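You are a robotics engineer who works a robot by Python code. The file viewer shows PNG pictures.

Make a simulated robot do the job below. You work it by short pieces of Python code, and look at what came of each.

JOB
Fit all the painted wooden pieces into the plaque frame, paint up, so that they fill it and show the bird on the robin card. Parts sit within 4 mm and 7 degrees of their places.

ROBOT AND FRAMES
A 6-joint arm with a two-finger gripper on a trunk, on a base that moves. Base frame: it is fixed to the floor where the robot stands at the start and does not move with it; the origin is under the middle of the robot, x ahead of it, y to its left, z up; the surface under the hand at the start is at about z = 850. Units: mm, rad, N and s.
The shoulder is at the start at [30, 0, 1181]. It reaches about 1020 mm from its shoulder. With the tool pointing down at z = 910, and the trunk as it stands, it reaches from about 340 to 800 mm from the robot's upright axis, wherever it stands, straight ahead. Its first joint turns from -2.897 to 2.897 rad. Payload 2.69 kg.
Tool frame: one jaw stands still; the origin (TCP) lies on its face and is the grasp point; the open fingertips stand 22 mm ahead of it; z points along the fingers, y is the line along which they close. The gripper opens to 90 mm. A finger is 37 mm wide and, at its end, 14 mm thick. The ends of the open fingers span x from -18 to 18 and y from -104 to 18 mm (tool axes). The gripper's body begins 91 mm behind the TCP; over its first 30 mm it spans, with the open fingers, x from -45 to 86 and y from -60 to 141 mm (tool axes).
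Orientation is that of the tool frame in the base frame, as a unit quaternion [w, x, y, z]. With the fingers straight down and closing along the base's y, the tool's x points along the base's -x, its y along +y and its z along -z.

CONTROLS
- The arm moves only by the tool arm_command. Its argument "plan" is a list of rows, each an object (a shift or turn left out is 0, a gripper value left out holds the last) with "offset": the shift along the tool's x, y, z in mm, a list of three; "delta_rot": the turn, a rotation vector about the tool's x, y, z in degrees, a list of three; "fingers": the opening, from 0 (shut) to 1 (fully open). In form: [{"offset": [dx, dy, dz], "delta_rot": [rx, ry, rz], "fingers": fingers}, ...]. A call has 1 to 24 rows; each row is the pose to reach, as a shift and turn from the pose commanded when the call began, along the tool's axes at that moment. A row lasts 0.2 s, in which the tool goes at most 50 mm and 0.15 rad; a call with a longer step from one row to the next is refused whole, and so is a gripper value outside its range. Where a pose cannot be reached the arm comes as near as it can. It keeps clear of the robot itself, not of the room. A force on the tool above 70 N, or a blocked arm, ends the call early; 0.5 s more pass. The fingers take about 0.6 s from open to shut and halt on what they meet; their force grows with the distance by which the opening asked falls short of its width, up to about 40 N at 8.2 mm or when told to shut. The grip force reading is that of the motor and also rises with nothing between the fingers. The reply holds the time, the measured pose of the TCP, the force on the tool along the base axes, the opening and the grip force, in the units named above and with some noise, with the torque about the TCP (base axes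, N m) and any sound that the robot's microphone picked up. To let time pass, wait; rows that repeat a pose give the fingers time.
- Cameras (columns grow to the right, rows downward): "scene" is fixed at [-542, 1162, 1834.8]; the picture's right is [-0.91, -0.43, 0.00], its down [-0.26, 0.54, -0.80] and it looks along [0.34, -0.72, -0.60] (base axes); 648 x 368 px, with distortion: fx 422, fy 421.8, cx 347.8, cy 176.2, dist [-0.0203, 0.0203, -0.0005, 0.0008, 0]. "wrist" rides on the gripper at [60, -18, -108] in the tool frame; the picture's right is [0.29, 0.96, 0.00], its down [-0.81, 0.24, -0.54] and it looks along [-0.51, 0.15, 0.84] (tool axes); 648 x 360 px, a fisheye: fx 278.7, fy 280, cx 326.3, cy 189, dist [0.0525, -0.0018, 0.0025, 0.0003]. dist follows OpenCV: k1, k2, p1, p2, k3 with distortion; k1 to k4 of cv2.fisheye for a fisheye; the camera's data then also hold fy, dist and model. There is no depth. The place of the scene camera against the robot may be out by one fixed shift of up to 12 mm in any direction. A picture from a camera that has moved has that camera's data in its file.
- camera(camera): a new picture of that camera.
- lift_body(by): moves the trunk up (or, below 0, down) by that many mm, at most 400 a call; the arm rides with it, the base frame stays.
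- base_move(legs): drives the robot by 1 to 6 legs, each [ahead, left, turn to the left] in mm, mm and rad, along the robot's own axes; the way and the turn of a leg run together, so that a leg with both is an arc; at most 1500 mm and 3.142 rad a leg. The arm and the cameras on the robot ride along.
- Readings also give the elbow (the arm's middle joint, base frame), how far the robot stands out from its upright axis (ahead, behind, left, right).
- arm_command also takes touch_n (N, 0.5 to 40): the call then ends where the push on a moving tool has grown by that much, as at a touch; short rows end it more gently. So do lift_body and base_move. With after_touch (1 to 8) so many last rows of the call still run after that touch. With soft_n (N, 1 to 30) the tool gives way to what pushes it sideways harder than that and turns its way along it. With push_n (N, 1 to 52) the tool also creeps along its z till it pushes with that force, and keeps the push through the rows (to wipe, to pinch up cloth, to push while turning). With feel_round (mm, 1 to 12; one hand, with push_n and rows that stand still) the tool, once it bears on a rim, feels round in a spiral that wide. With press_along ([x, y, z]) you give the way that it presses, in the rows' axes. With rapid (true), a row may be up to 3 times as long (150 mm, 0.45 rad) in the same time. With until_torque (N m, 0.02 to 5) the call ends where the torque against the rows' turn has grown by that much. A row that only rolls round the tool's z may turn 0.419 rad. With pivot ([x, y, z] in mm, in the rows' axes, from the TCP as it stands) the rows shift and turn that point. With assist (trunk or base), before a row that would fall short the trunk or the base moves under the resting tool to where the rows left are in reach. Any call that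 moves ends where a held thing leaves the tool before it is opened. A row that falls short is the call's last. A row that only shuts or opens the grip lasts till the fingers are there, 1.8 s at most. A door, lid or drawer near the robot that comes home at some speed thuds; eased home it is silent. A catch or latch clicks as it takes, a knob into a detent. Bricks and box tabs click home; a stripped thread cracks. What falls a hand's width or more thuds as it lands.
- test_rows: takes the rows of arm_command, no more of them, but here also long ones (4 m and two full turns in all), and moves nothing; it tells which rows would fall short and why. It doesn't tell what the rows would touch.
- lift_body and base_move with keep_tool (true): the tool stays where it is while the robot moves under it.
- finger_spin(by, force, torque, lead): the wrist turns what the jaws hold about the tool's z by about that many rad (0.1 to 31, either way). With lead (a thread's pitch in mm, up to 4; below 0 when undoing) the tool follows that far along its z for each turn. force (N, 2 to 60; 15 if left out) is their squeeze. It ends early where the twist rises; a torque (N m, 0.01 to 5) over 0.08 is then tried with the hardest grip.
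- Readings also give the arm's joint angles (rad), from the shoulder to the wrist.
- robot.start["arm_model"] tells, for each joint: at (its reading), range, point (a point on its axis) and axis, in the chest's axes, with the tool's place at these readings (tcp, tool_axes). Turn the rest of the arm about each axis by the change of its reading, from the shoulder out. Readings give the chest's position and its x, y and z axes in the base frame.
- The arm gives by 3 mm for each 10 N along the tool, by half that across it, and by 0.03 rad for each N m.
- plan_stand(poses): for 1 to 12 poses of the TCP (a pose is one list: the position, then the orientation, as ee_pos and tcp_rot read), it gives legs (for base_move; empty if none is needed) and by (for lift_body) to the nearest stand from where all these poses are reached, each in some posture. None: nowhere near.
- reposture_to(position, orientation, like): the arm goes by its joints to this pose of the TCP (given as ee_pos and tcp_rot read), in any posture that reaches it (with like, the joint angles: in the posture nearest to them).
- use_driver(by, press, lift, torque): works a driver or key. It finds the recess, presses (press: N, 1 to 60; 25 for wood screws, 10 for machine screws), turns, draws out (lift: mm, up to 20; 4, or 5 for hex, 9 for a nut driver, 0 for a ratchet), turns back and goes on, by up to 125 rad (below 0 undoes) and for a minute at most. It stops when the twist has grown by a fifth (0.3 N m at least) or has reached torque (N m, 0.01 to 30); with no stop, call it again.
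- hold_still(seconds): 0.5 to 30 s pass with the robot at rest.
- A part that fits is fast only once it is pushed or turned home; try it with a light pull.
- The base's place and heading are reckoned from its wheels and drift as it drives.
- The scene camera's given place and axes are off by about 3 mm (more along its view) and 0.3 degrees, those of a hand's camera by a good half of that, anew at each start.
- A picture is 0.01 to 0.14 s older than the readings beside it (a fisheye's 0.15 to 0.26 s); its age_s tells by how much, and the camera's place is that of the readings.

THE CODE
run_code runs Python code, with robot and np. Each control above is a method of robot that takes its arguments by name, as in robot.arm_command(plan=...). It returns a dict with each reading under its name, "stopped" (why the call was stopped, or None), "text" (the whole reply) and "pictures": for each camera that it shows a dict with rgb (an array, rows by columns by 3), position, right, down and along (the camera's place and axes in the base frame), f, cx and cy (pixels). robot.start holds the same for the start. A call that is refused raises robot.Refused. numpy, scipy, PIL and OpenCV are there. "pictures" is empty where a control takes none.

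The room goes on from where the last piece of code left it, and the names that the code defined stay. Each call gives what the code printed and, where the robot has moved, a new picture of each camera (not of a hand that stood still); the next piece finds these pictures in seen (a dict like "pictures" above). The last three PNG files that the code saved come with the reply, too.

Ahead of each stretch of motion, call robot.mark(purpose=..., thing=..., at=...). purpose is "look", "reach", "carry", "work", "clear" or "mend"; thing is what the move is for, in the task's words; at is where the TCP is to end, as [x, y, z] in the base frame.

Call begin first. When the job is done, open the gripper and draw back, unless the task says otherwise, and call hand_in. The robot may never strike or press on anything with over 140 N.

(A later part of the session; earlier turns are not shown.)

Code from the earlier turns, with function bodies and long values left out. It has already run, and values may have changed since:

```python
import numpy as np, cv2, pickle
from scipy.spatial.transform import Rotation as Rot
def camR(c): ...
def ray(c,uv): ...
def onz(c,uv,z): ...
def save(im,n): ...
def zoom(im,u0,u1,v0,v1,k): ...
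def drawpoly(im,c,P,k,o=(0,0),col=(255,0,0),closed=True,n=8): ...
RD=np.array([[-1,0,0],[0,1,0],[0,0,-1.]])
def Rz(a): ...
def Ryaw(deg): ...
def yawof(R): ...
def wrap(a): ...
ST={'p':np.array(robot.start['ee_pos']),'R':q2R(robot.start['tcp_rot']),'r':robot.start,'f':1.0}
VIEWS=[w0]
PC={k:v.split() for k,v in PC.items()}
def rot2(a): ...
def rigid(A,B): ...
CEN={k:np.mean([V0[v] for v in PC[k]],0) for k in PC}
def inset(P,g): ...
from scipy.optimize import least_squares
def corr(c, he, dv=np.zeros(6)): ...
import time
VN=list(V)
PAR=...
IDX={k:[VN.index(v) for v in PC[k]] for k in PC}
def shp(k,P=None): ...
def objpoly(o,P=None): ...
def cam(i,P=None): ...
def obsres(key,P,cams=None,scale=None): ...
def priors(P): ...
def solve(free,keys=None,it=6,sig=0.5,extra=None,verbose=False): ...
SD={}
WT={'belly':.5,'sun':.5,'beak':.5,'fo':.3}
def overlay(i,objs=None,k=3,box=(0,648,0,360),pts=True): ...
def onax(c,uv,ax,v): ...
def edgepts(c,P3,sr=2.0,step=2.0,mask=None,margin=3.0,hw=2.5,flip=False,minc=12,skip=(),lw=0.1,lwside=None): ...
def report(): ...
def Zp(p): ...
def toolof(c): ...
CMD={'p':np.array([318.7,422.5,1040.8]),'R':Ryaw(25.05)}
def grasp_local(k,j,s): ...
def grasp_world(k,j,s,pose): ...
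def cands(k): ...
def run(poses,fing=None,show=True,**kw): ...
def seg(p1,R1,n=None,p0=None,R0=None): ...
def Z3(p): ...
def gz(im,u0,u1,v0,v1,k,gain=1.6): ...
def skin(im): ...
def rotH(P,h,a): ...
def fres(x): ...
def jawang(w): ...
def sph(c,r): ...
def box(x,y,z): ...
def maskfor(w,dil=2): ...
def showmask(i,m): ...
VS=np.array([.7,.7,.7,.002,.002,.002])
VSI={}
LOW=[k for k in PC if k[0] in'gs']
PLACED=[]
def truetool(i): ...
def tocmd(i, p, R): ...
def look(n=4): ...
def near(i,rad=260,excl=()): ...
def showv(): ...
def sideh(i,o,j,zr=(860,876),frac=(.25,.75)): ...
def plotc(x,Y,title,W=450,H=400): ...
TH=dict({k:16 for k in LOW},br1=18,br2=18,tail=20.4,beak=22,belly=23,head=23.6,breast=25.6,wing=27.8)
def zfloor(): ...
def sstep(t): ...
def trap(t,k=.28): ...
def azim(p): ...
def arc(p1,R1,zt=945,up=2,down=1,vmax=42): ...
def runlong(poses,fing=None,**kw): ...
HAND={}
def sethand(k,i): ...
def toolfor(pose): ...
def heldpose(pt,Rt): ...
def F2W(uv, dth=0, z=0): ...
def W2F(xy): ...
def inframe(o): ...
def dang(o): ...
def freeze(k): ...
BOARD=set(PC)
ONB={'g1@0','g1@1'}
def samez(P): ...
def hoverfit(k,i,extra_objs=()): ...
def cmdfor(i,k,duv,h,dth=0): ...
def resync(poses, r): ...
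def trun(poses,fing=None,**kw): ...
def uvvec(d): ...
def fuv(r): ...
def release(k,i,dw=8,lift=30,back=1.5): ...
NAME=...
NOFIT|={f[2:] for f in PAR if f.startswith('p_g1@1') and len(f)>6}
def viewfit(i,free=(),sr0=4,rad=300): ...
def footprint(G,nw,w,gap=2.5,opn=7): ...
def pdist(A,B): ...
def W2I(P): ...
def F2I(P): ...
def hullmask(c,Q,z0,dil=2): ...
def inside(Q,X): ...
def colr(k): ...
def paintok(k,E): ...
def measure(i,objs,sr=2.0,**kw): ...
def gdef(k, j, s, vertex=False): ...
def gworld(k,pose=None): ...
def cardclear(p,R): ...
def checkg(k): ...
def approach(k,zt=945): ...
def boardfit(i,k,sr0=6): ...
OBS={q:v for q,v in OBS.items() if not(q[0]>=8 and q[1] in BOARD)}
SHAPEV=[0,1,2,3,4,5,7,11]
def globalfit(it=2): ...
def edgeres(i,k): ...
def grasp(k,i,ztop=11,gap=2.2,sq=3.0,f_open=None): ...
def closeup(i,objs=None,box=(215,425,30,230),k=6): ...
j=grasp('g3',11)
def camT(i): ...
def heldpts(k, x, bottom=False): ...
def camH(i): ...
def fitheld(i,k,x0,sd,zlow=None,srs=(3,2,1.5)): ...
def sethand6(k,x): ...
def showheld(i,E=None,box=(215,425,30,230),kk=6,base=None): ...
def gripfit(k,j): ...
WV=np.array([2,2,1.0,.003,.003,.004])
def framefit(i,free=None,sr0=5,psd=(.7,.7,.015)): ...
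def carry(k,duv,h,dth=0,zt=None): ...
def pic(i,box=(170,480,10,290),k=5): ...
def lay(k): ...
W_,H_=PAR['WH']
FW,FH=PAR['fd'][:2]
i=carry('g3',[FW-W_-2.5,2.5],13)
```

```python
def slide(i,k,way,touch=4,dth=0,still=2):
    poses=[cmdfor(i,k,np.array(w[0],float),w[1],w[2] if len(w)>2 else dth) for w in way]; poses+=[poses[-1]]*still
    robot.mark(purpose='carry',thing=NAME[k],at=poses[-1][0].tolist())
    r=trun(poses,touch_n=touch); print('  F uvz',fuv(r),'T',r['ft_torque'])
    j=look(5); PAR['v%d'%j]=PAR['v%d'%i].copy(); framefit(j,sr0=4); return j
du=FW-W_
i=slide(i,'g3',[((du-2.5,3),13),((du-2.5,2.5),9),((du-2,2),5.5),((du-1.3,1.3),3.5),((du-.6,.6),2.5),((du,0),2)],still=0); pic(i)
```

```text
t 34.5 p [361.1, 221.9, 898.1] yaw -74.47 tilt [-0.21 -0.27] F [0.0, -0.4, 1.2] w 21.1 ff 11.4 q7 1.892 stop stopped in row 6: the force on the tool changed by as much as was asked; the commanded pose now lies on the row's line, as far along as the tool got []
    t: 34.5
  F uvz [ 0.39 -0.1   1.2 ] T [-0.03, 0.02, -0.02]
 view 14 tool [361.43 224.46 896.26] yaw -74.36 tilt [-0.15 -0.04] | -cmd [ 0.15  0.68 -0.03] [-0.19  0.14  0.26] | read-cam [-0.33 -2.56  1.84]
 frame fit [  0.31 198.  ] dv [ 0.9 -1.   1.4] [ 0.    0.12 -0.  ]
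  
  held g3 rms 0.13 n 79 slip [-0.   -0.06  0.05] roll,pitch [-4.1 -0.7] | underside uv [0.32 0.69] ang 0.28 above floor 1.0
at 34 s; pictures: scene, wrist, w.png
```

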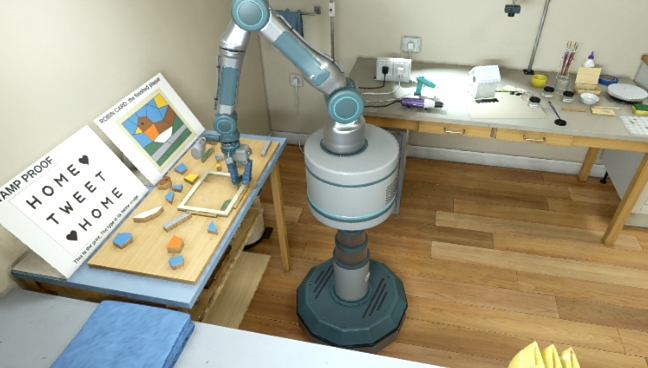

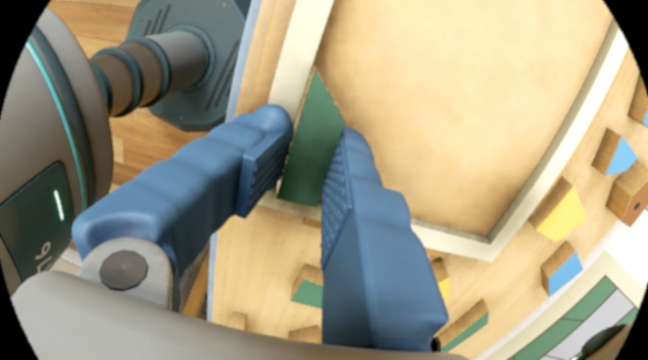

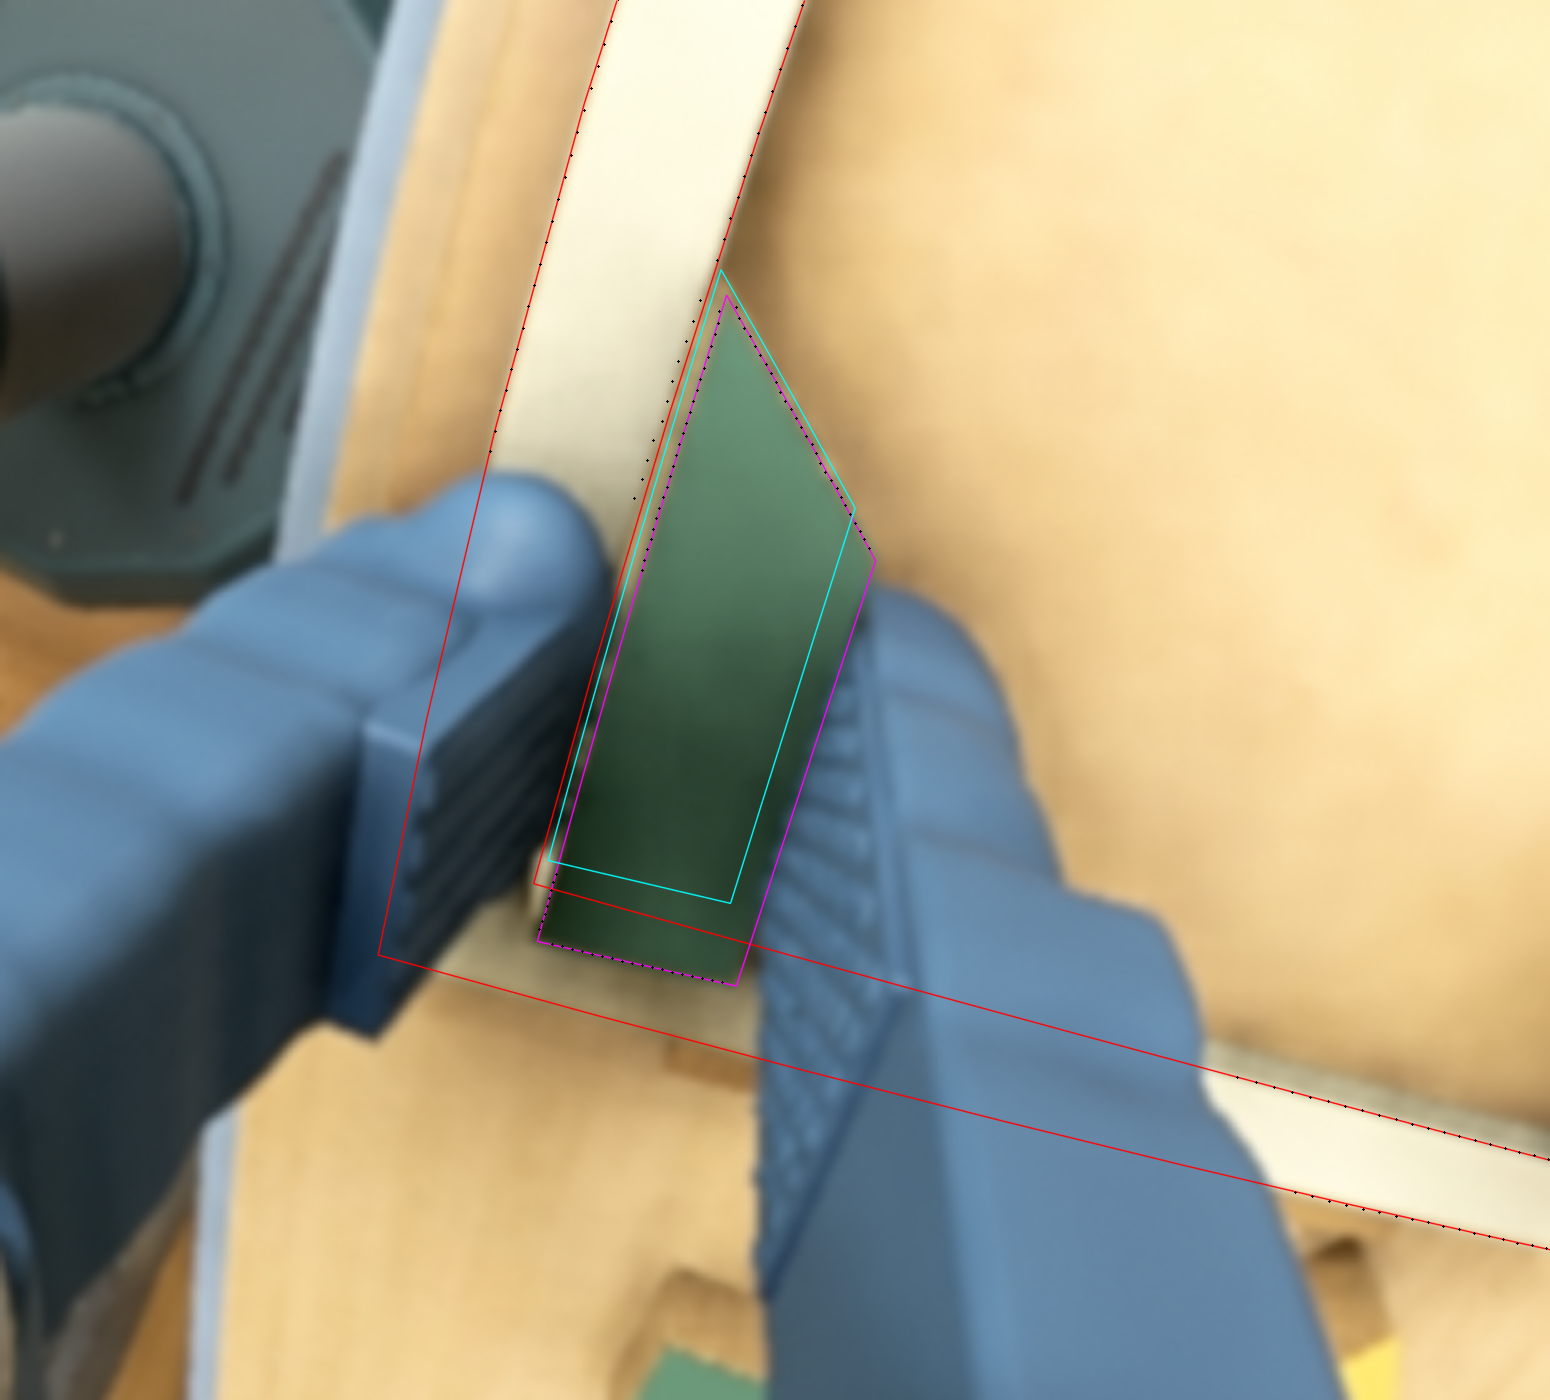

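```python
def release(k,d=(0,0),dz=0,dth=0,dw=8,lift=28,back=1.5):
    w=ST['r']['width']; f=min(1,(w+dw)/90); f0=ST['f']
    p=CMD['p']+uvvec(d)+[0,0,dz]; R=Rz(np.radians(dth))@CMD['R']; y=R[:,1].copy(); y[2]=0
    pre=[(p,R)]*2 if np.linalg.norm(np.r_[d,dz,dth])>0 else []
    if pre:
        robot.mark(purpose='carry',thing=NAME[k],at=p.tolist()); r=run(pre); print('  F uvz',fuv(r))
    poses=[(p,R),(p+y*back*.5,R),(p+y*back+[0,0,lift*.15],R),(p+y*back+[0,0,lift*.6],R),(p+y*back+[0,0,lift*.95],R),(p+y*back+[0,0,lift],R),(p+y*back+[0,0,lift],R)]
    robot.mark(purpose='clear',thing=NAME[k],at=poses[-1][0].tolist())
    uv=HAND['uv']+d; da=HAND['da']+dth
    r=run(poses,[f]*len(poses)); HAND.clear(); PLACED.append(k); PAR['p_'+k]=F2W(CEN[k]+uv,np.radians(da),zfloor()+TH[k])
    i=look(6); PAR['v%d'%i]=PAR['v%d'%(i-1)].copy(); framefit(i,sr0=4); framefit(i,sr0=2.5); return i
_arc=arc
def arc(p1,R1,zt=945,up=2,down=1,vmax=42):
    ps=_arc(p1,R1,zt,up,down,vmax); p1=np.array(p1,float)
    return ps[:-1]+[((ps[-2][0]*.15+p1*.85),ps[-1][1]),ps[-1],ps[-1]]
i=release('g3',(0.65,-0.9),dth=-0.2); pic(i); print(inframe('g3'))
```

```text
t 34.9 p [360.1, 222.4, 898.0] yaw -74.73 tilt [0.32 0.04] F [3.4, 2.1, 1.7] w 21.1 ff 10.3 q7 1.904 stop None []
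  F uvz [-1.21  3.81  1.7 ]
t 36.8 p [361.5, 222.8, 926.0] yaw -74.79 tilt [-0.07 -0.09] F [0.4, -0.2, -0.2] w 28.6 ff 0.1 q7 1.901 stop None []
 view 15 tool [360.71 224.84 926.01] yaw -74.80 tilt [-0.21 -0.13] | -cmd [-1.29  1.51  1.72] [-0.28  0.2   0.02] | read-cam [ 0.79 -2.04 -0.01]
 frame fit [  0.22 325.  ] dv [ 1.1 -0.3 -0.9] [ 0.04 -0.05 -0.01]
  g3 [0.5 0.2] 0.2°(125)
 frame fit [  0.22 325.  ] dv [ 1.1 -0.3 -1. ] [ 0.03 -0.06 -0.02]
  g3 [0.5 0.2] 0.2°(125)
[[122.33   0.12]
 [189.59   0.36]
 [189.53  22.01]
 [141.    20.06]]
at 37 s; pictures: scene, wrist, w.png
```

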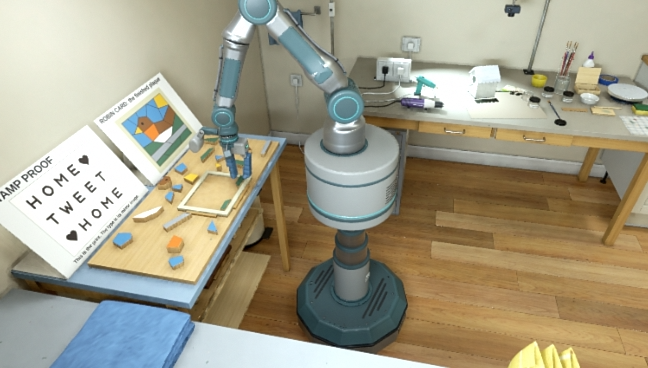

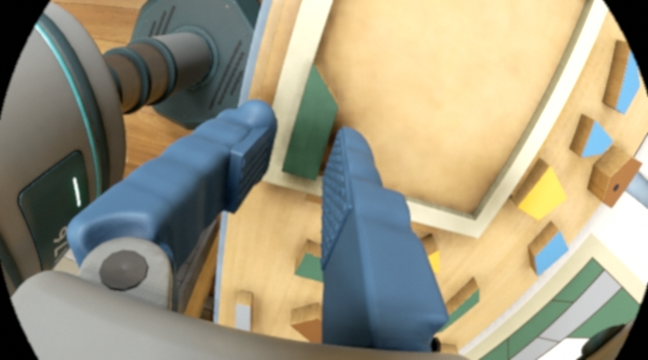

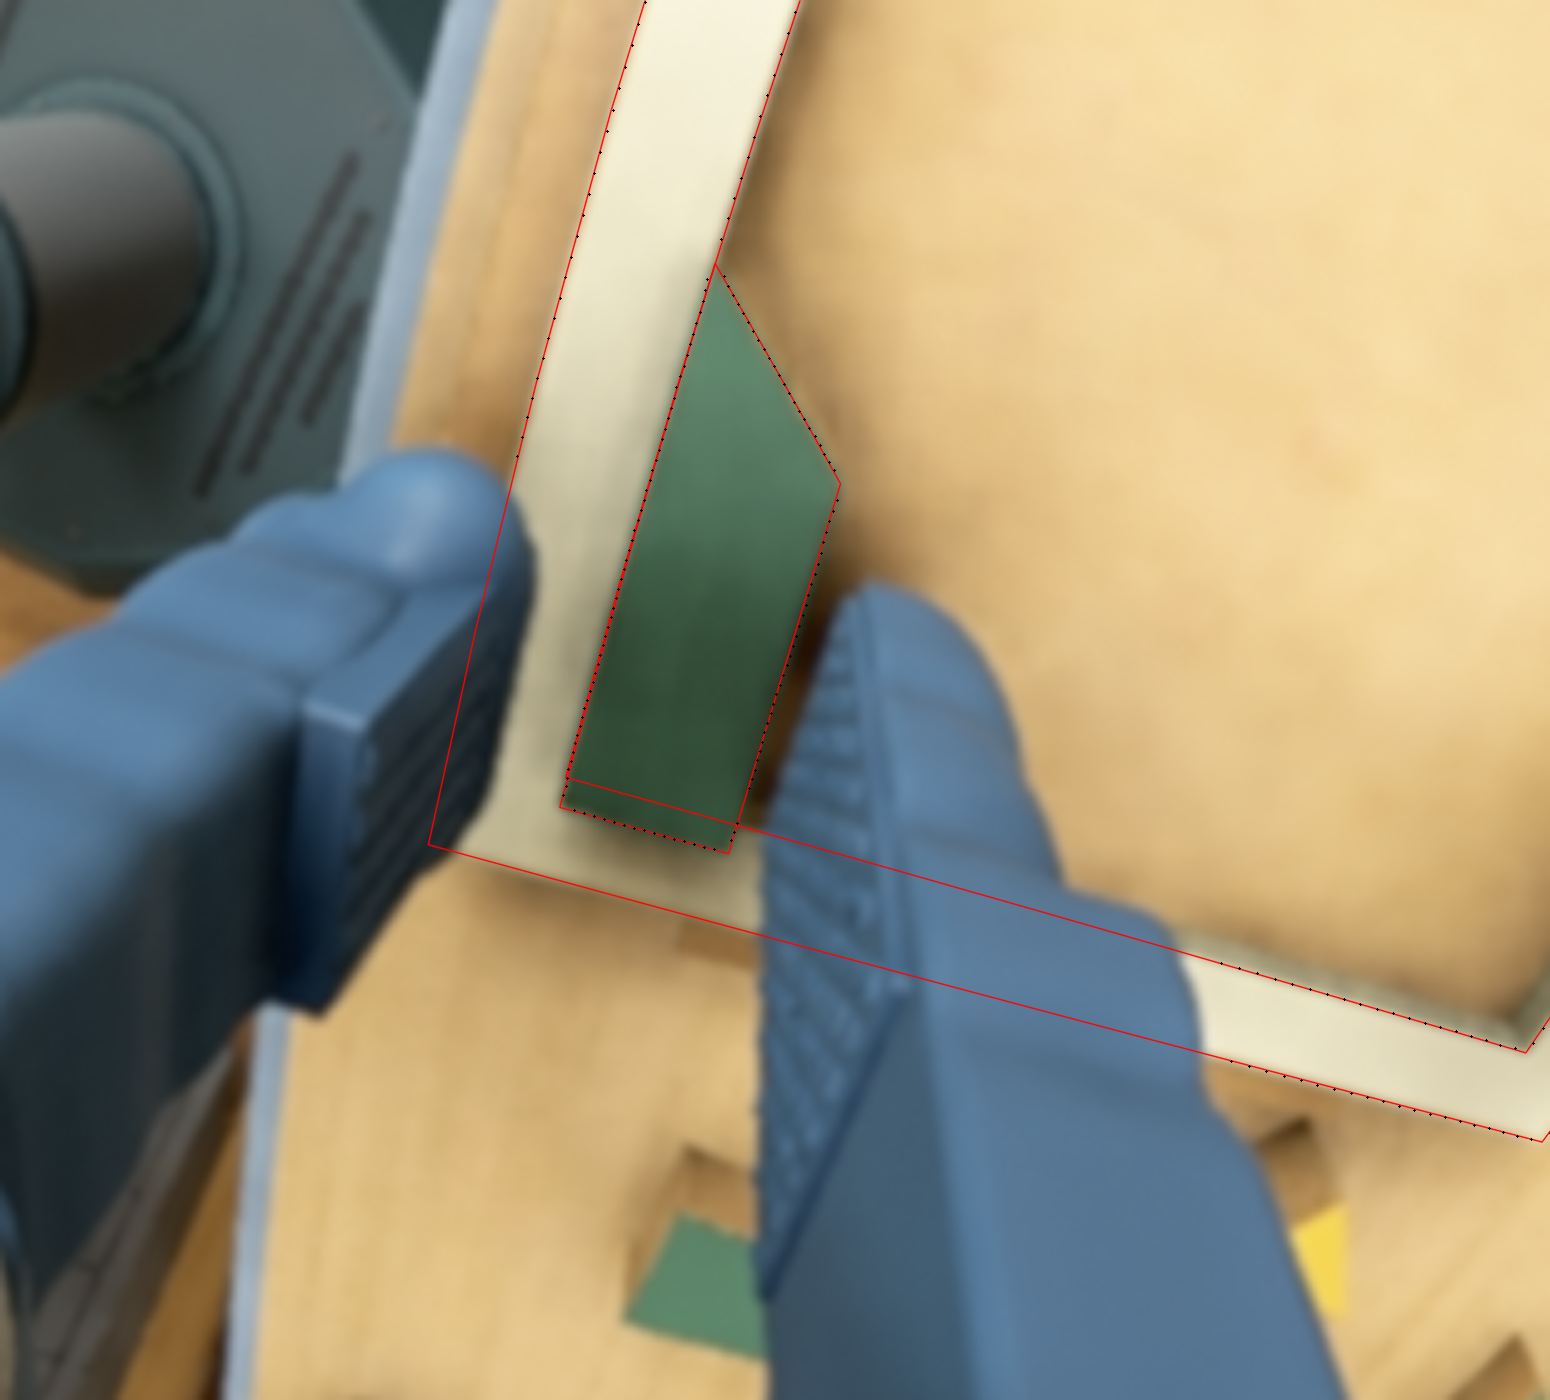

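```python
def refine(i,k):
    SHAPEV.append(i); globalfit(2); measure(i,[o for a,o in OBS if a==i],2); e=globalfit(1)
    print(' global',np.round(e,2),'g',PAR['g'],'WH',PAR['WH'],'fd',PAR['fd'],k,edgeres(i,k),'top %.1f'%(PAR['p_'+k][3]-PAR['fr'][3]+13.9))
i=approach('g2'); refine(i,'g2'); save(overlay(i),'w.png')
```

```text
t 42.2 p [574.0, 123.6, 914.8] yaw 99.49 tilt [-0.25  0.06] F [0.1, -0.6, 0.0] w 28.6 ff 0.0 q7 -1.513 stop None []
 view 16 tool [574.77 123.61 916.36] yaw 99.49 tilt [-0.18 -0.03] | -cmd [-0.7  -2.01  0.71] [-0.04  0.18 -0.17] | read-cam [-0.77 -0.01 -1.56]
 fit [   0.3 1917. ] g2 pts 144 edge res mm {0: -0.03, 1: -0.07, 2: -0.0} moved [ 0.12 -0.59 -0.03] dv [-0.   0.  -0.1]
 in tool [[33.7, -21.6, 36.4], [-32.2, -23.9, 36.2], [-51.6, -4.7, 36.2], [47.8, -5.1, 36.5]]
 global [   0.25 5424.  ] g [0.06] WH [189.26 149.78] fd [189.86 152.06 220.62 182.9 ] g2 {0: -0.02, 1: -0.03, 2: 0.0} top 15.9
at 42 s; pictures: scene, wrist, w.png
```

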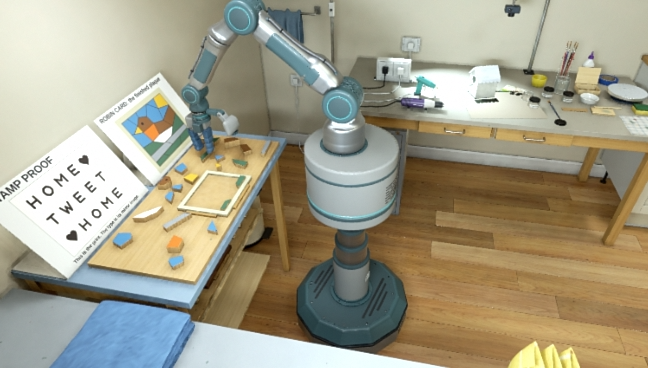

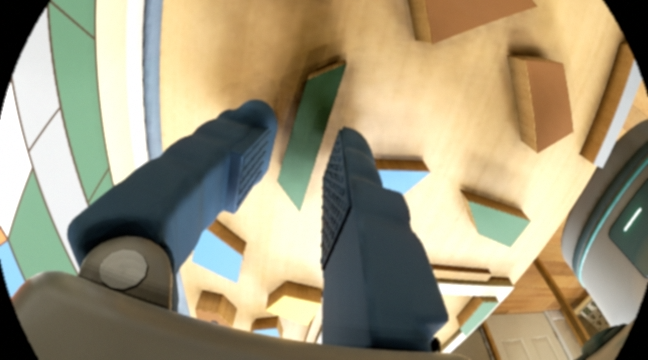

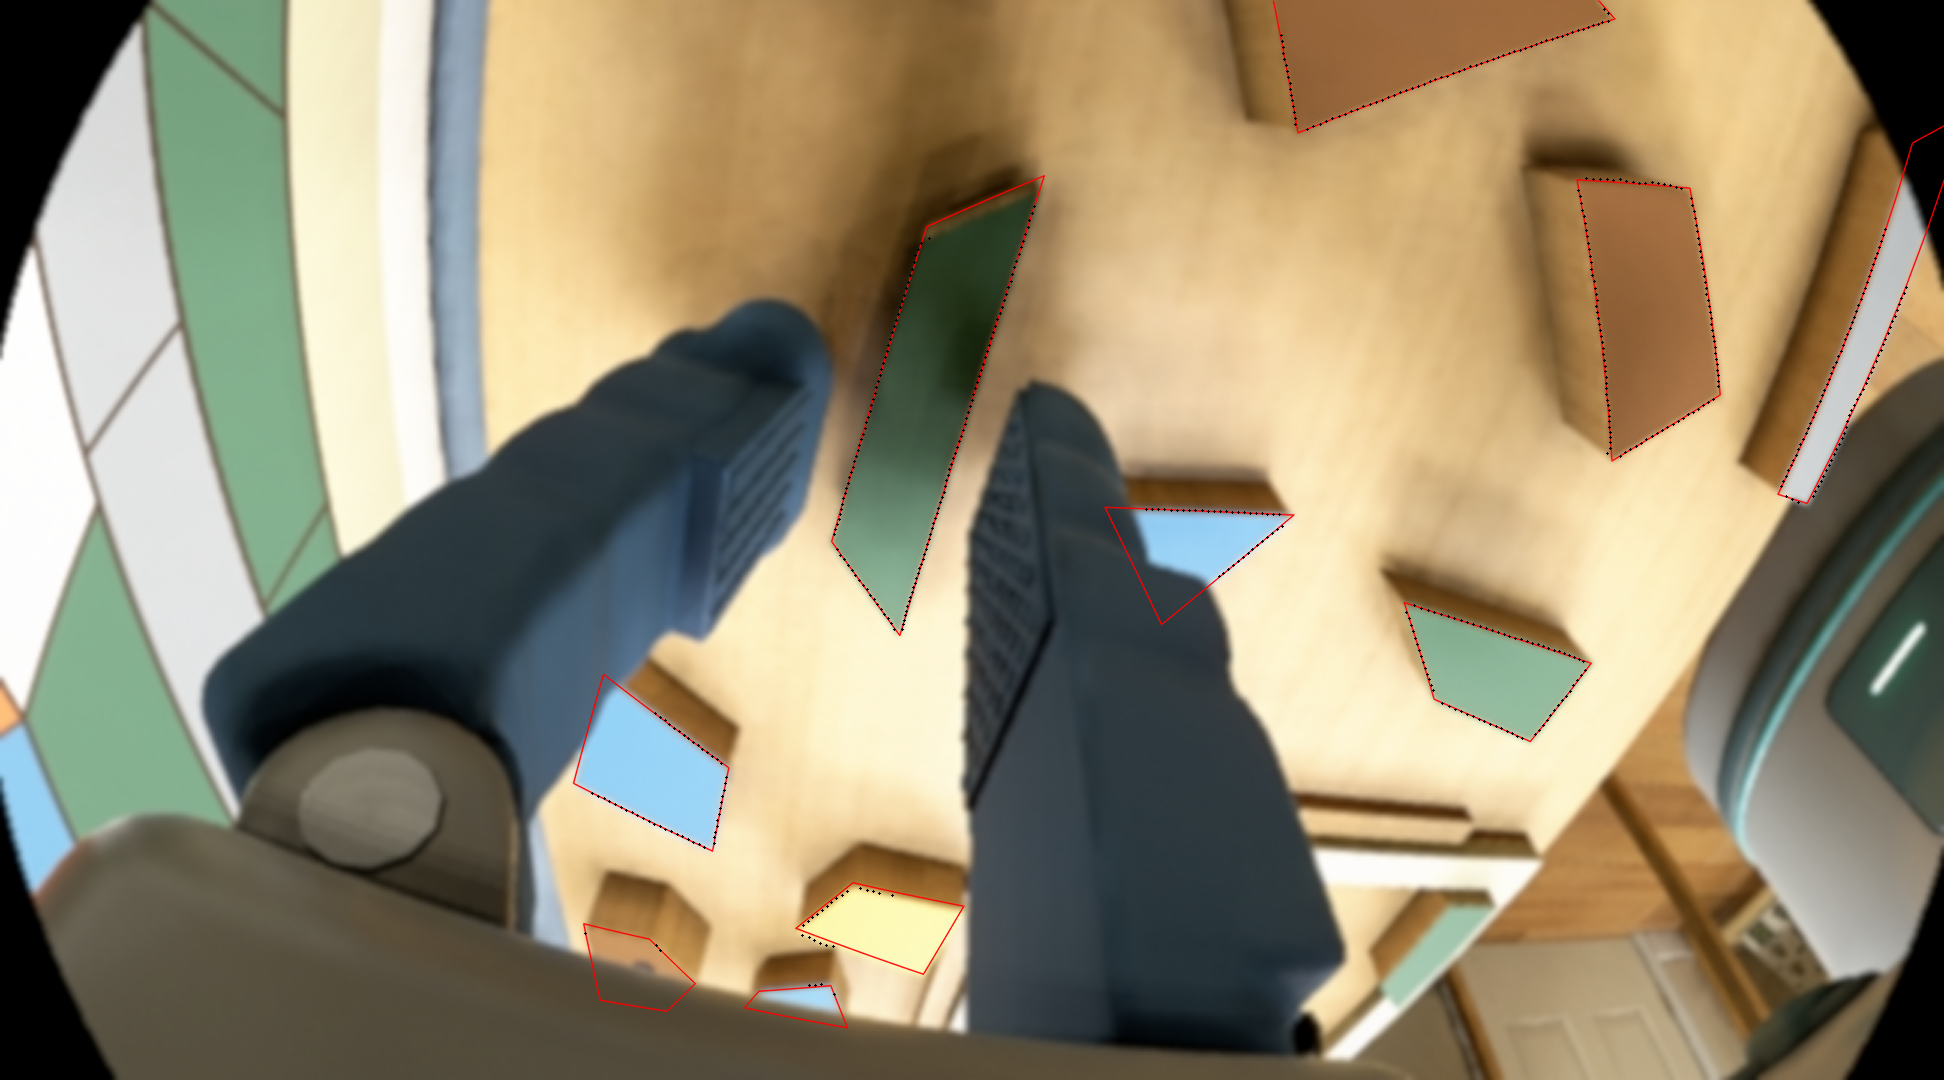

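```python
save(overlay(16,['g2'],k=8,box=(260,370,40,220)),'w2.png')
LOW.remove('sun')
measure(16,['g2','sun'],6); print(edgeres(16,'g2'))
for rep in range(3):
    e=globalfit(2); measure(16,[o for a,o in OBS if a==16],3)
    for i_ in(0,1,2,3,7): 
        measure(i_,['sun'],2)
print(e,'g',PAR['g'],SD['g'],'WH',PAR['WH'],'fd',PAR['fd'],'sun top %.1f'%(PAR['p_sun'][3]-PAR['fr'][3]+13.9))
for o in('g2','g1@1','g3@11'): print(o,[(i_,edgeres(i_,o)) for i_ in SHAPEV if (i_,o) in OBS])
print(lay('g2'))
save(overlay(16,['g2'],k=8,box=(260,370,40,220)),'w.png')
```

```text
{0: -0.02, 1: -0.02, 2: -0.0, 3: -2.07}
(np.float64(0.23517127044392036), 5420) g [0.05] [0.04] WH [189.29 149.67] fd [189.87 152.13 220.65 182.97] sun top 17.9
g2 [(0, {1: -0.63, 2: 0.02}), (1, {0: -0.44, 1: 0.05, 2: -0.34, 3: -1.57}), (2, {0: -0.32, 1: 0.11, 2: -0.5, 3: -1.64}), (16, {0: -0.02, 1: -0.02, 2: -0.0})]
g1@1 [(3, {0: 0.09, 2: 0.02, 3: -0.02}), (4, {0: 0.03, 1: -0.06, 2: -0.02, 3: -0.03}), (5, {0: -0.01, 1: 0.07, 2: 0.0, 3: 0.02})]
g3@11 [(0, {0: -0.37, 1: -0.32, 2: -1.19, 3: 1.54}), (1, {0: -0.62, 1: 0.34, 2: -0.65, 3: 1.8}), (2, {0: 0.21, 3: 0.27}), (3, {0: -0.08, 1: -0.09, 2: -0.23}), (4, {0: -0.07, 1: -0.03, 2: -0.2}), (5, {1: 0.1, 2: 0.04}), (11, {0: 0.02, 1: -0.0, 2: 0.06, 3: -0.01})]
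[[ 55.92   0.05]
 [121.96   0.06]
 [140.41  19.86]
 [ 41.16  16.09]]
at 42 s; pictures: w2.png, w.png
```

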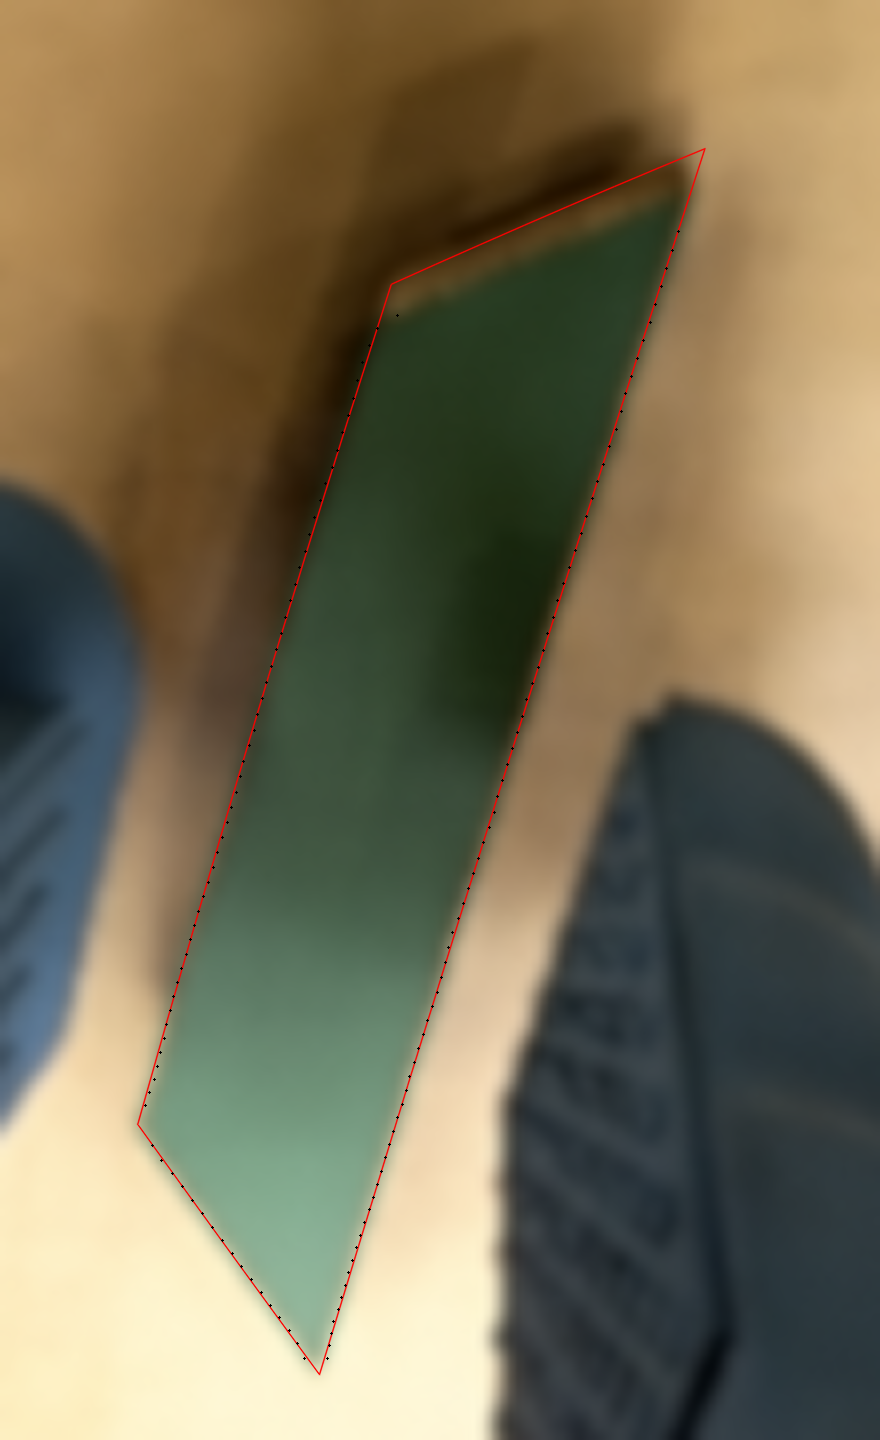

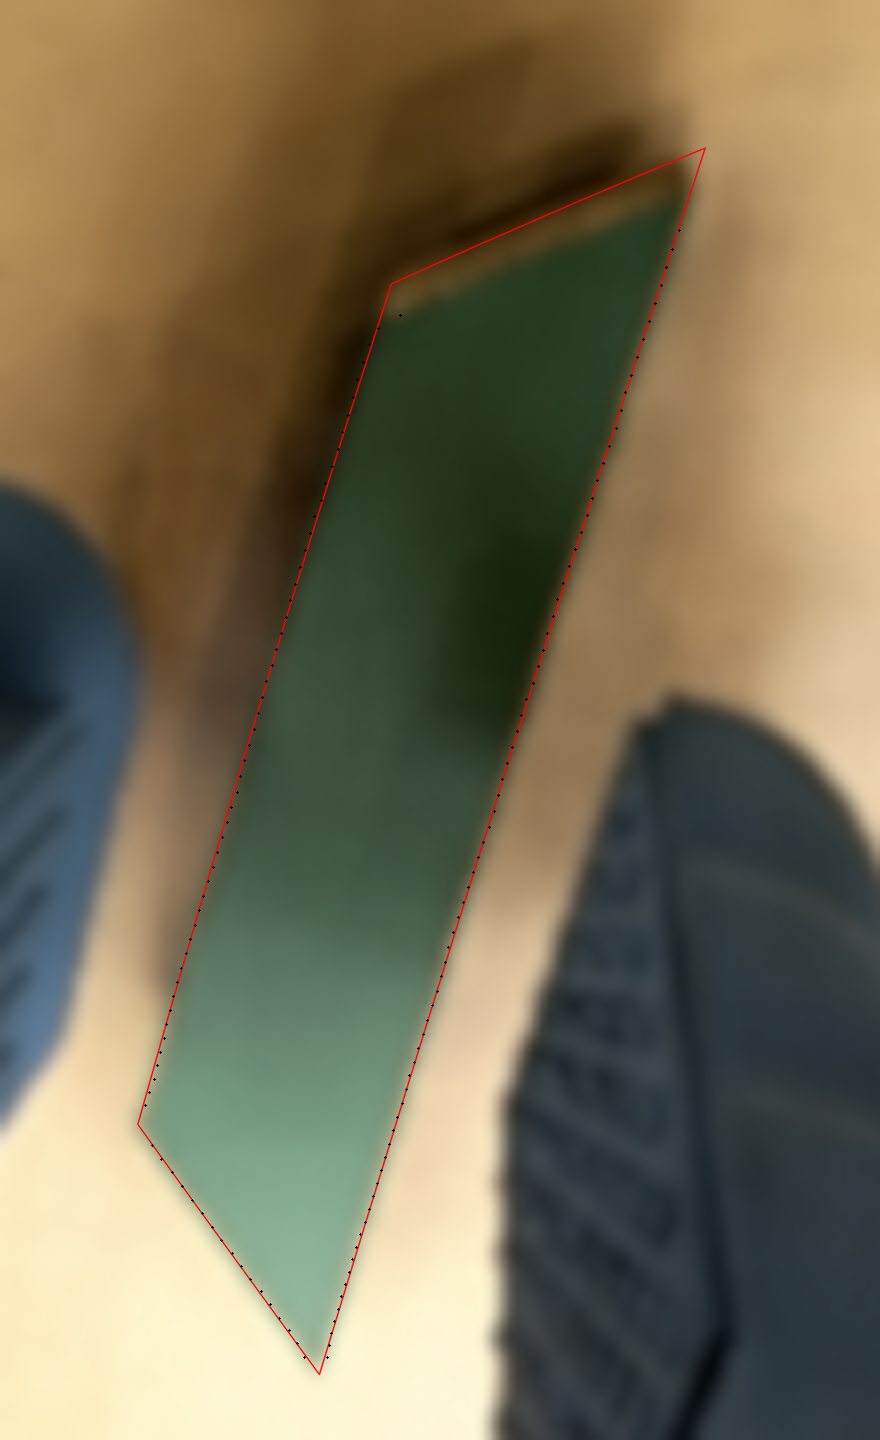

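```python
for k in PC: PAR['S_'+k]=np.zeros(2*len(PC[k]))
def shp(k,P=None):
    P=PAR if P is None else P
    return inset(P['V'].reshape(-1,2)[IDX[k]],P['g'][0])-CEN[k]+P['S_'+k].reshape(-1,2)
SS=[3.0]
def solve(free,keys=None,it=6,sig=0.5,extra=None):
    keys=list(OBS) if keys is None else keys
    free=[f for f in dict.fromkeys(free) if f in PAR]
    off=dict(zip(free,np.cumsum([0]+[len(PAR[f]) for f in free]))); N=sum(len(PAR[f]) for f in free)
    def eps(f,j):
        if f=='he' or f[0]=='v': return 1e-3 if j<3 or j>6 else 1e-6
        return 1e-5 if (j==2 and (f[:2]=='p_' or f=='fr')) else 1e-3
    def bump(f,j):
        P=dict(PAR); P[f]=PAR[f].copy(); P[f][j]+=eps(f,j); return P
    for t in range(it):
        A=np.zeros((N,N)); b=np.zeros(N); cost=0; n=0
        views=sorted({k[0] for k in keys}); cams={i:cam(i) for i in views}; dc={}
        for i in views:
            for f in('he','v%d'%i):
                if f in off:
                    for j in range(len(PAR[f])): dc[(i,f,j)]=cam(i,bump(f,j))
        for key in keys:
            i,o=key; d,s=obsres(key,PAR,cams); r=d*s; cols=[]; J=[]; kb=o.split('@')[0]
            for f in('he','v%d'%i):
                if f in off:
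                    for j in range(len(PAR[f])):
                        J.append((obsres(key,PAR,{i:dc[(i,f,j)]},s)-r)/eps(f,j)); cols.append(off[f]+j)
            if o in('fi','fo'): dep=[('fr',range(4)),('fd',range(4))]
            else: dep=[('p_'+o,range(4)),('g',[0]),('V',[2*a+e for a in IDX[kb] for e in(0,1)]),('S_'+kb,range(2*len(PC[kb])))]
            for f,js in dep:
                if f in off:
                    for j in js: J.append((obsres(key,bump(f,j),cams,s)-r)/eps(f,j)); cols.append(off[f]+j)
            if not cols: continue
            J=np.array(J).T; w=1/(1+(r/sig)**2)/sig**2*0.5*WT.get(kb,1)*VW.get(i,1)
            A[np.ix_(cols,cols)]+=J.T@(J*w[:,None]); b[cols]+=J.T@(w*r); cost+=(np.minimum(r*r,1)).sum(); n+=len(r)
        for f in free:
            sl=slice(off[f],off[f]+len(PAR[f]))
            sd=VSI.get(f,VS) if f[0]=='v' else np.full(len(PAR[f]),SS[0]) if f[:2]=='S_' else np.array([2,2,2,.004,.004,.004,.002,.5,.5]) if f=='he' else None
            if sd is not None: A[sl,sl]+=np.diag(1/sd**2); b[sl]+=PAR[f]/sd**2
        def allpri(P):
            rr=[priors(P)[:-9]] if 'V' in off else [np.zeros(1)]
            if extra: rr.append(np.array(extra(P),float).ravel())
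            return np.concatenate(rr)
        r=allpri(PAR); J=np.zeros((len(r),N))
        for f in free:
            if f[0]=='v' or f[:2]=='S_' or f=='he': continue
            for j in range(len(PAR[f])): J[:,off[f]+j]=(allpri(bump(f,j))-r)/eps(f,j)
        A+=J.T@J+np.eye(N)*1e-3; b+=J.T@r
        dx=-np.linalg.solve(A,b)
        for f in free: PAR[f]=PAR[f]+dx[off[f]:off[f]+len(PAR[f])]
    C=np.linalg.inv(A); SD.update({f:np.sqrt(np.diag(C))[off[f]:off[f]+len(PAR[f])] for f in free})
    return np.sqrt(cost/max(n,1)),n
VW={}
def globalfit(it=2,tile=False,sig=.3):
    keys=[q for q in OBS if q[0] in SHAPEV and q[1]!=HAND.get('k') and q[1] not in NOFIT and q[1] not in PLACED]
    objs={q[1] for q in keys}
    free=['he','fr','fd']+(['V','g','WH'] if tile else [])+['S_'+k for k in PC]+['v%d'%i for i in SHAPEV]+['p_'+o for o in objs if o not in('fi','fo')]
    f0=PAR['fr'].copy(); e=solve(free,keys,it=it,sig=sig,extra=samez); f1=PAR['fr']
    for k in PLACED:
        p=PAR['p_'+k]; p[:2]=rot2(f1[2]-f0[2])@(p[:2]-f0[:2])+f1[:2]; p[2]+=f1[2]-f0[2]; p[3]+=f1[3]-f0[3]
    return e
VSI['v2']=VSI['v7']=VSI['v11']=np.array([2,2,2,.004,.004,.004])
t0=time.time()
def remeasure(sr):
    for i_ in SHAPEV:
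        measure(i_,[o for o in BOARD if (i_,o) in OBS or i_<3],sr)
_measure=measure
def measure(i,objs,sr=2.0,**kw):
    # old views must not be masked by pieces that were placed later
    if i in SHAPEV and i<len(VIEWS)-1:
        keep={k:PAR['p_'+k].copy() for k in PLACED}
        for k in PLACED: PAR['p_'+k]=np.array([0,0,0,0.])
        _measure(i,objs,sr,**kw)
        for k in PLACED: PAR['p_'+k]=keep[k]
    else: _measure(i,objs,sr,**kw)
remeasure(2.5); measure(16,['g2'],6); print(globalfit(3,sig=1.0)); remeasure(2); print(globalfit(2),time.time()-t0)
print(PAR['fd'],PAR['he'][:3],np.degrees(PAR['he'][3:6]),PAR['he'][6:]*[100,1,1])
def edgeoff(k):
    T=inset(PAR['V'].reshape(-1,2)[IDX[k]],PAR['g'][0])-CEN[k]; S_=shp(k); d=np.roll(T,-1,0)-T; d/=np.linalg.norm(d,axis=1)[:,None]; n=np.stack([d[:,1],-d[:,0]],1)
    return np.stack([((S_-T)*n).sum(1),((np.roll(S_-T,-1,0))*n).sum(1)],1)
for k in PC: print(k,edgeoff(k).round(1).tolist(),'%.1f'%(PAR['p_'+k][3]-PAR['fr'][3]+13.9))
```

```text
(np.float64(0.20335493007700864), 5397)
(np.float64(0.20073511401771751), 5413) 19.948506355285645
[189.87 152.11 220.6  182.94] [-1.28 -0.99 -1.6 ] [-0.03  0.01 -0.07] [ 0.16 -0.21 -0.32]
g1 [[0.0, -0.1], [-0.1, -0.0], [-0.1, 0.0], [-0.1, -0.0]] 22.3
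g2 [[0.1, -0.2], [-1.0, -1.1], [-0.1, 0.1], [-1.2, -1.0]] 16.1
g3 [[0.2, -0.1], [-0.1, -0.0], [-0.1, 0.2], [-0.0, -0.1]] 22.1
br1 [[0.0, -0.0], [0.0, 0.0], [0.0, -0.0], [-0.0, 0.1]] 17.9
br2 [[0.0, 0.0], [0.1, 0.5], [0.0, 0.0], [0.3, 0.2]] 18.0
g4 [[-0.1, 0.3], [0.1, -0.4], [0.1, -0.0], [-0.3, -0.1]] 15.8
g5 [[-0.2, -0.3], [-0.9, 0.2], [0.1, -1.0], [-1.0, 0.1]] 16.0
belly [[1.0, 0.8], [0.6, 0.1], [0.7, 0.1], [0.1, 1.2], [0.1, 0.3]] 22.1
breast [[-0.1, 0.5], [0.1, -0.2], [0.3, 0.1], [0.0, -0.3]] 25.6
wing [[-0.3, -0.1], [-0.2, -0.0], [0.2, -0.5], [-0.7, 0.1]] 28.7
tail [[0.1, -0.2], [-0.3, 0.3], [0.1, -0.1], [-0.0, 0.1]] 20.2
head [[0.1, -0.1], [0.2, -1.1], [-0.5, -0.4], [-0.7, 0.4], [-0.2, -0.4]] 23.7
beak [[0.3, 0.4], [0.7, 0.4], [0.3, 0.5]] 22.2
s1 [[0.0, 0.1], [-0.2, -0.2], [-0.3, 0.3], [0.2, -0.6]] 15.9
s2 [[-0.1, 0.1], [0.1, -0.0], [0.0, 0.0], [0.1, -0.1], [-0.1, 0.1]] 15.8
s3 [[0.3, -0.4], [-0.2, 0.5], [0.1, 0.1], [0.0, 0.6]] 15.9
s4 [[-0.0, -0.1], [-0.0, 0.1], [-0.0, -0.1], [0.1, 0.1]] 16.1
s5 [[0.1, 0.9], [0.1, -0.2], [0.5, 0.2], [0.1, -0.0], [-0.1, -0.0]] 16.0
s6 [[-0.2, 0.4], [-0.1, -0.1], [0.3, -0.1]] 16.0
s7 [[0.0, -0.0], [-0.0, 0.0], [-0.0, -0.0]] 15.9
sun [[0.3, -0.1], [0.7, 0.7], [0.2, -0.1], [0.1, 1.0]] 18.1
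at 42 s; pictures: none, as the robot has not moved
```

```python
Vd=dict(zip(VN,PAR['V'].reshape(-1,2))); ADJ={}
for k in PC:
    for j in range(len(PC[k])):
        a,b=Vd[PC[k][j]],Vd[PC[k][(j+1)%len(PC[k])]]; L=np.linalg.norm(b-a); e=(b-a)/L; n=np.array([e[1],-e[0]]); out=[]
        for w,(ax,val) in enumerate([(1,0),(0,PAR['WH'][0]),(1,PAR['WH'][1]),(0,0)]):
            if abs(a[ax]-val)<.6 and abs(b[ax]-val)<.6: out.append(('wall',w))
        for o in PC:
            if o==k: continue
            for m in range(len(PC[o])):
                c_,d_=Vd[PC[o][m]],Vd[PC[o][(m+1)%len(PC[o])]]
                if abs((c_-a)@n)<.8 and abs((d_-a)@n)<.8 and min((c_-a)@e,L)-max((d_-a)@e,0)>3: out.append((o,m))
        ADJ[k,j]=out
def fpoly(k,uv,da): return shp(k)@rot2(np.radians(da)).T+CEN[k]+uv
def gaps(k,Q,polys=None):
    FW,FH=PAR['fd'][:2]; out={}; Wl=np.array([(0,0),(FW,0),(FW,FH),(0,FH)])
    for j in range(len(Q)):
        a,b=Q[j],Q[(j+1)%len(Q)]; L=np.linalg.norm(b-a); e=(b-a)/L; n=np.array([e[1],-e[0]])
        for o,m in ADJ[k,j]:
            if o=='wall': c_,d_=Wl[(m+1)%4],Wl[m]
            elif polys is not None:
                if o not in polys: continue
                P=polys[o]; c_,d_=P[m],P[(m+1)%len(P)]
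            elif o in PLACED: P=inframe(o); c_,d_=P[m],P[(m+1)%len(P)]
            else: continue
            s0,s1=(d_-a)@e,(c_-a)@e; g0,g1=(d_-a)@n,(c_-a)@n
            out[(j,o)]=np.array([g0+(g1-g0)*(s-s0)/(s1-s0) for s in(max(s0,0),min(s1,L))])
    return out
def target(k,tight,want={}):
    def res(x):
        r=[x[:2]*.01,[x[2]*.01]]
        for (j,o),g in gaps(k,fpoly(k,x[:2],x[2])).items():
            g0=g-want.get(j,0)
            r+=[g0*(1 if j in tight else .1),np.minimum(g,0)*3]
        return np.concatenate(r)
    x=least_squares(res,np.zeros(3)).x
    print(' target',k,x.round(2),fmtg(gaps(k,fpoly(k,x[:2],x[2])))); return x
def fmtg(g): return ' '.join('%d-%s:%.1f/%.1f'%(j,o,*v) for (j,o),v in g.items())
_framefit=framefit
def framefit(i,**kw):
    _framefit(i,**kw); k=HAND.get('k')
    if k: print('  gaps',fmtg(gaps(k,fpoly(k,HAND['uv'],HAND['da']))))
def state(ks=None):
    for k in (ks or PLACED): print('  ',k,(W2F(PAR['p_'+k])-CEN[k]).round(1),'%.1f°'%dang(k),fmtg(gaps(k,inframe(k))))
state(); T=target('g2',[0])
_grasp=grasp
def grasp(k,i,**kw):
    j=_grasp(k,i,**kw)
    if j is not None: gripfit(k,j); save(showheld(j,HAND['E']),'w.png')
    return j
j=grasp('g2',16,ztop=10.6,gap=1.8)
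```

```text
g1 [ 0.9 -0.2] 0.3° 0-wall:-0.3/0.1 3-wall:1.0/1.0
   g3 [0.5 0.2] 0.2° 0-wall:-0.0/0.4 1-wall:0.3/0.2
 target g2 [ 0.41 -0.08 -0.23] 0-wall:-0.0/-0.0 1-g3:1.0/0.9 3-g1:1.1/0.8
t 44.5 p [577.1, 126.0, 892.0] yaw 99.82 tilt [-0.24 -0.1 ] F [-0.6, 0.4, -0.7] w 17.7 ff 11.5 q7 -1.517 stop None []
 view 17 tool [578.67 124.3  891.96] yaw 99.75 tilt [-0.15 -0.02] | -cmd [ 0.83 -2.6   1.54] [-0.11  0.35 -0.08] | read-cam [-1.57  1.7   0.04]
 held [  0.4 104. ] {0: -0.44, 1: 0.13, 2: 0.01, 3: 0.08} in tool [[32.7, -16.4, 10.6], [-30.7, -18.2, 10.5], [-49.3, 0.7, 10.5], [46.8, 0.4, 10.7]]
 grip: rms 0.26 n 110 t [ -2.71  -8.03 -10.35] roll,pitch [-5.8 -0.7] sd [0.1  0.04 0.24] [0.1 1.  0.2] top z [ 9.9  8.9 10.6 11.8]
at 45 s; pictures: scene, wrist, w.png
```

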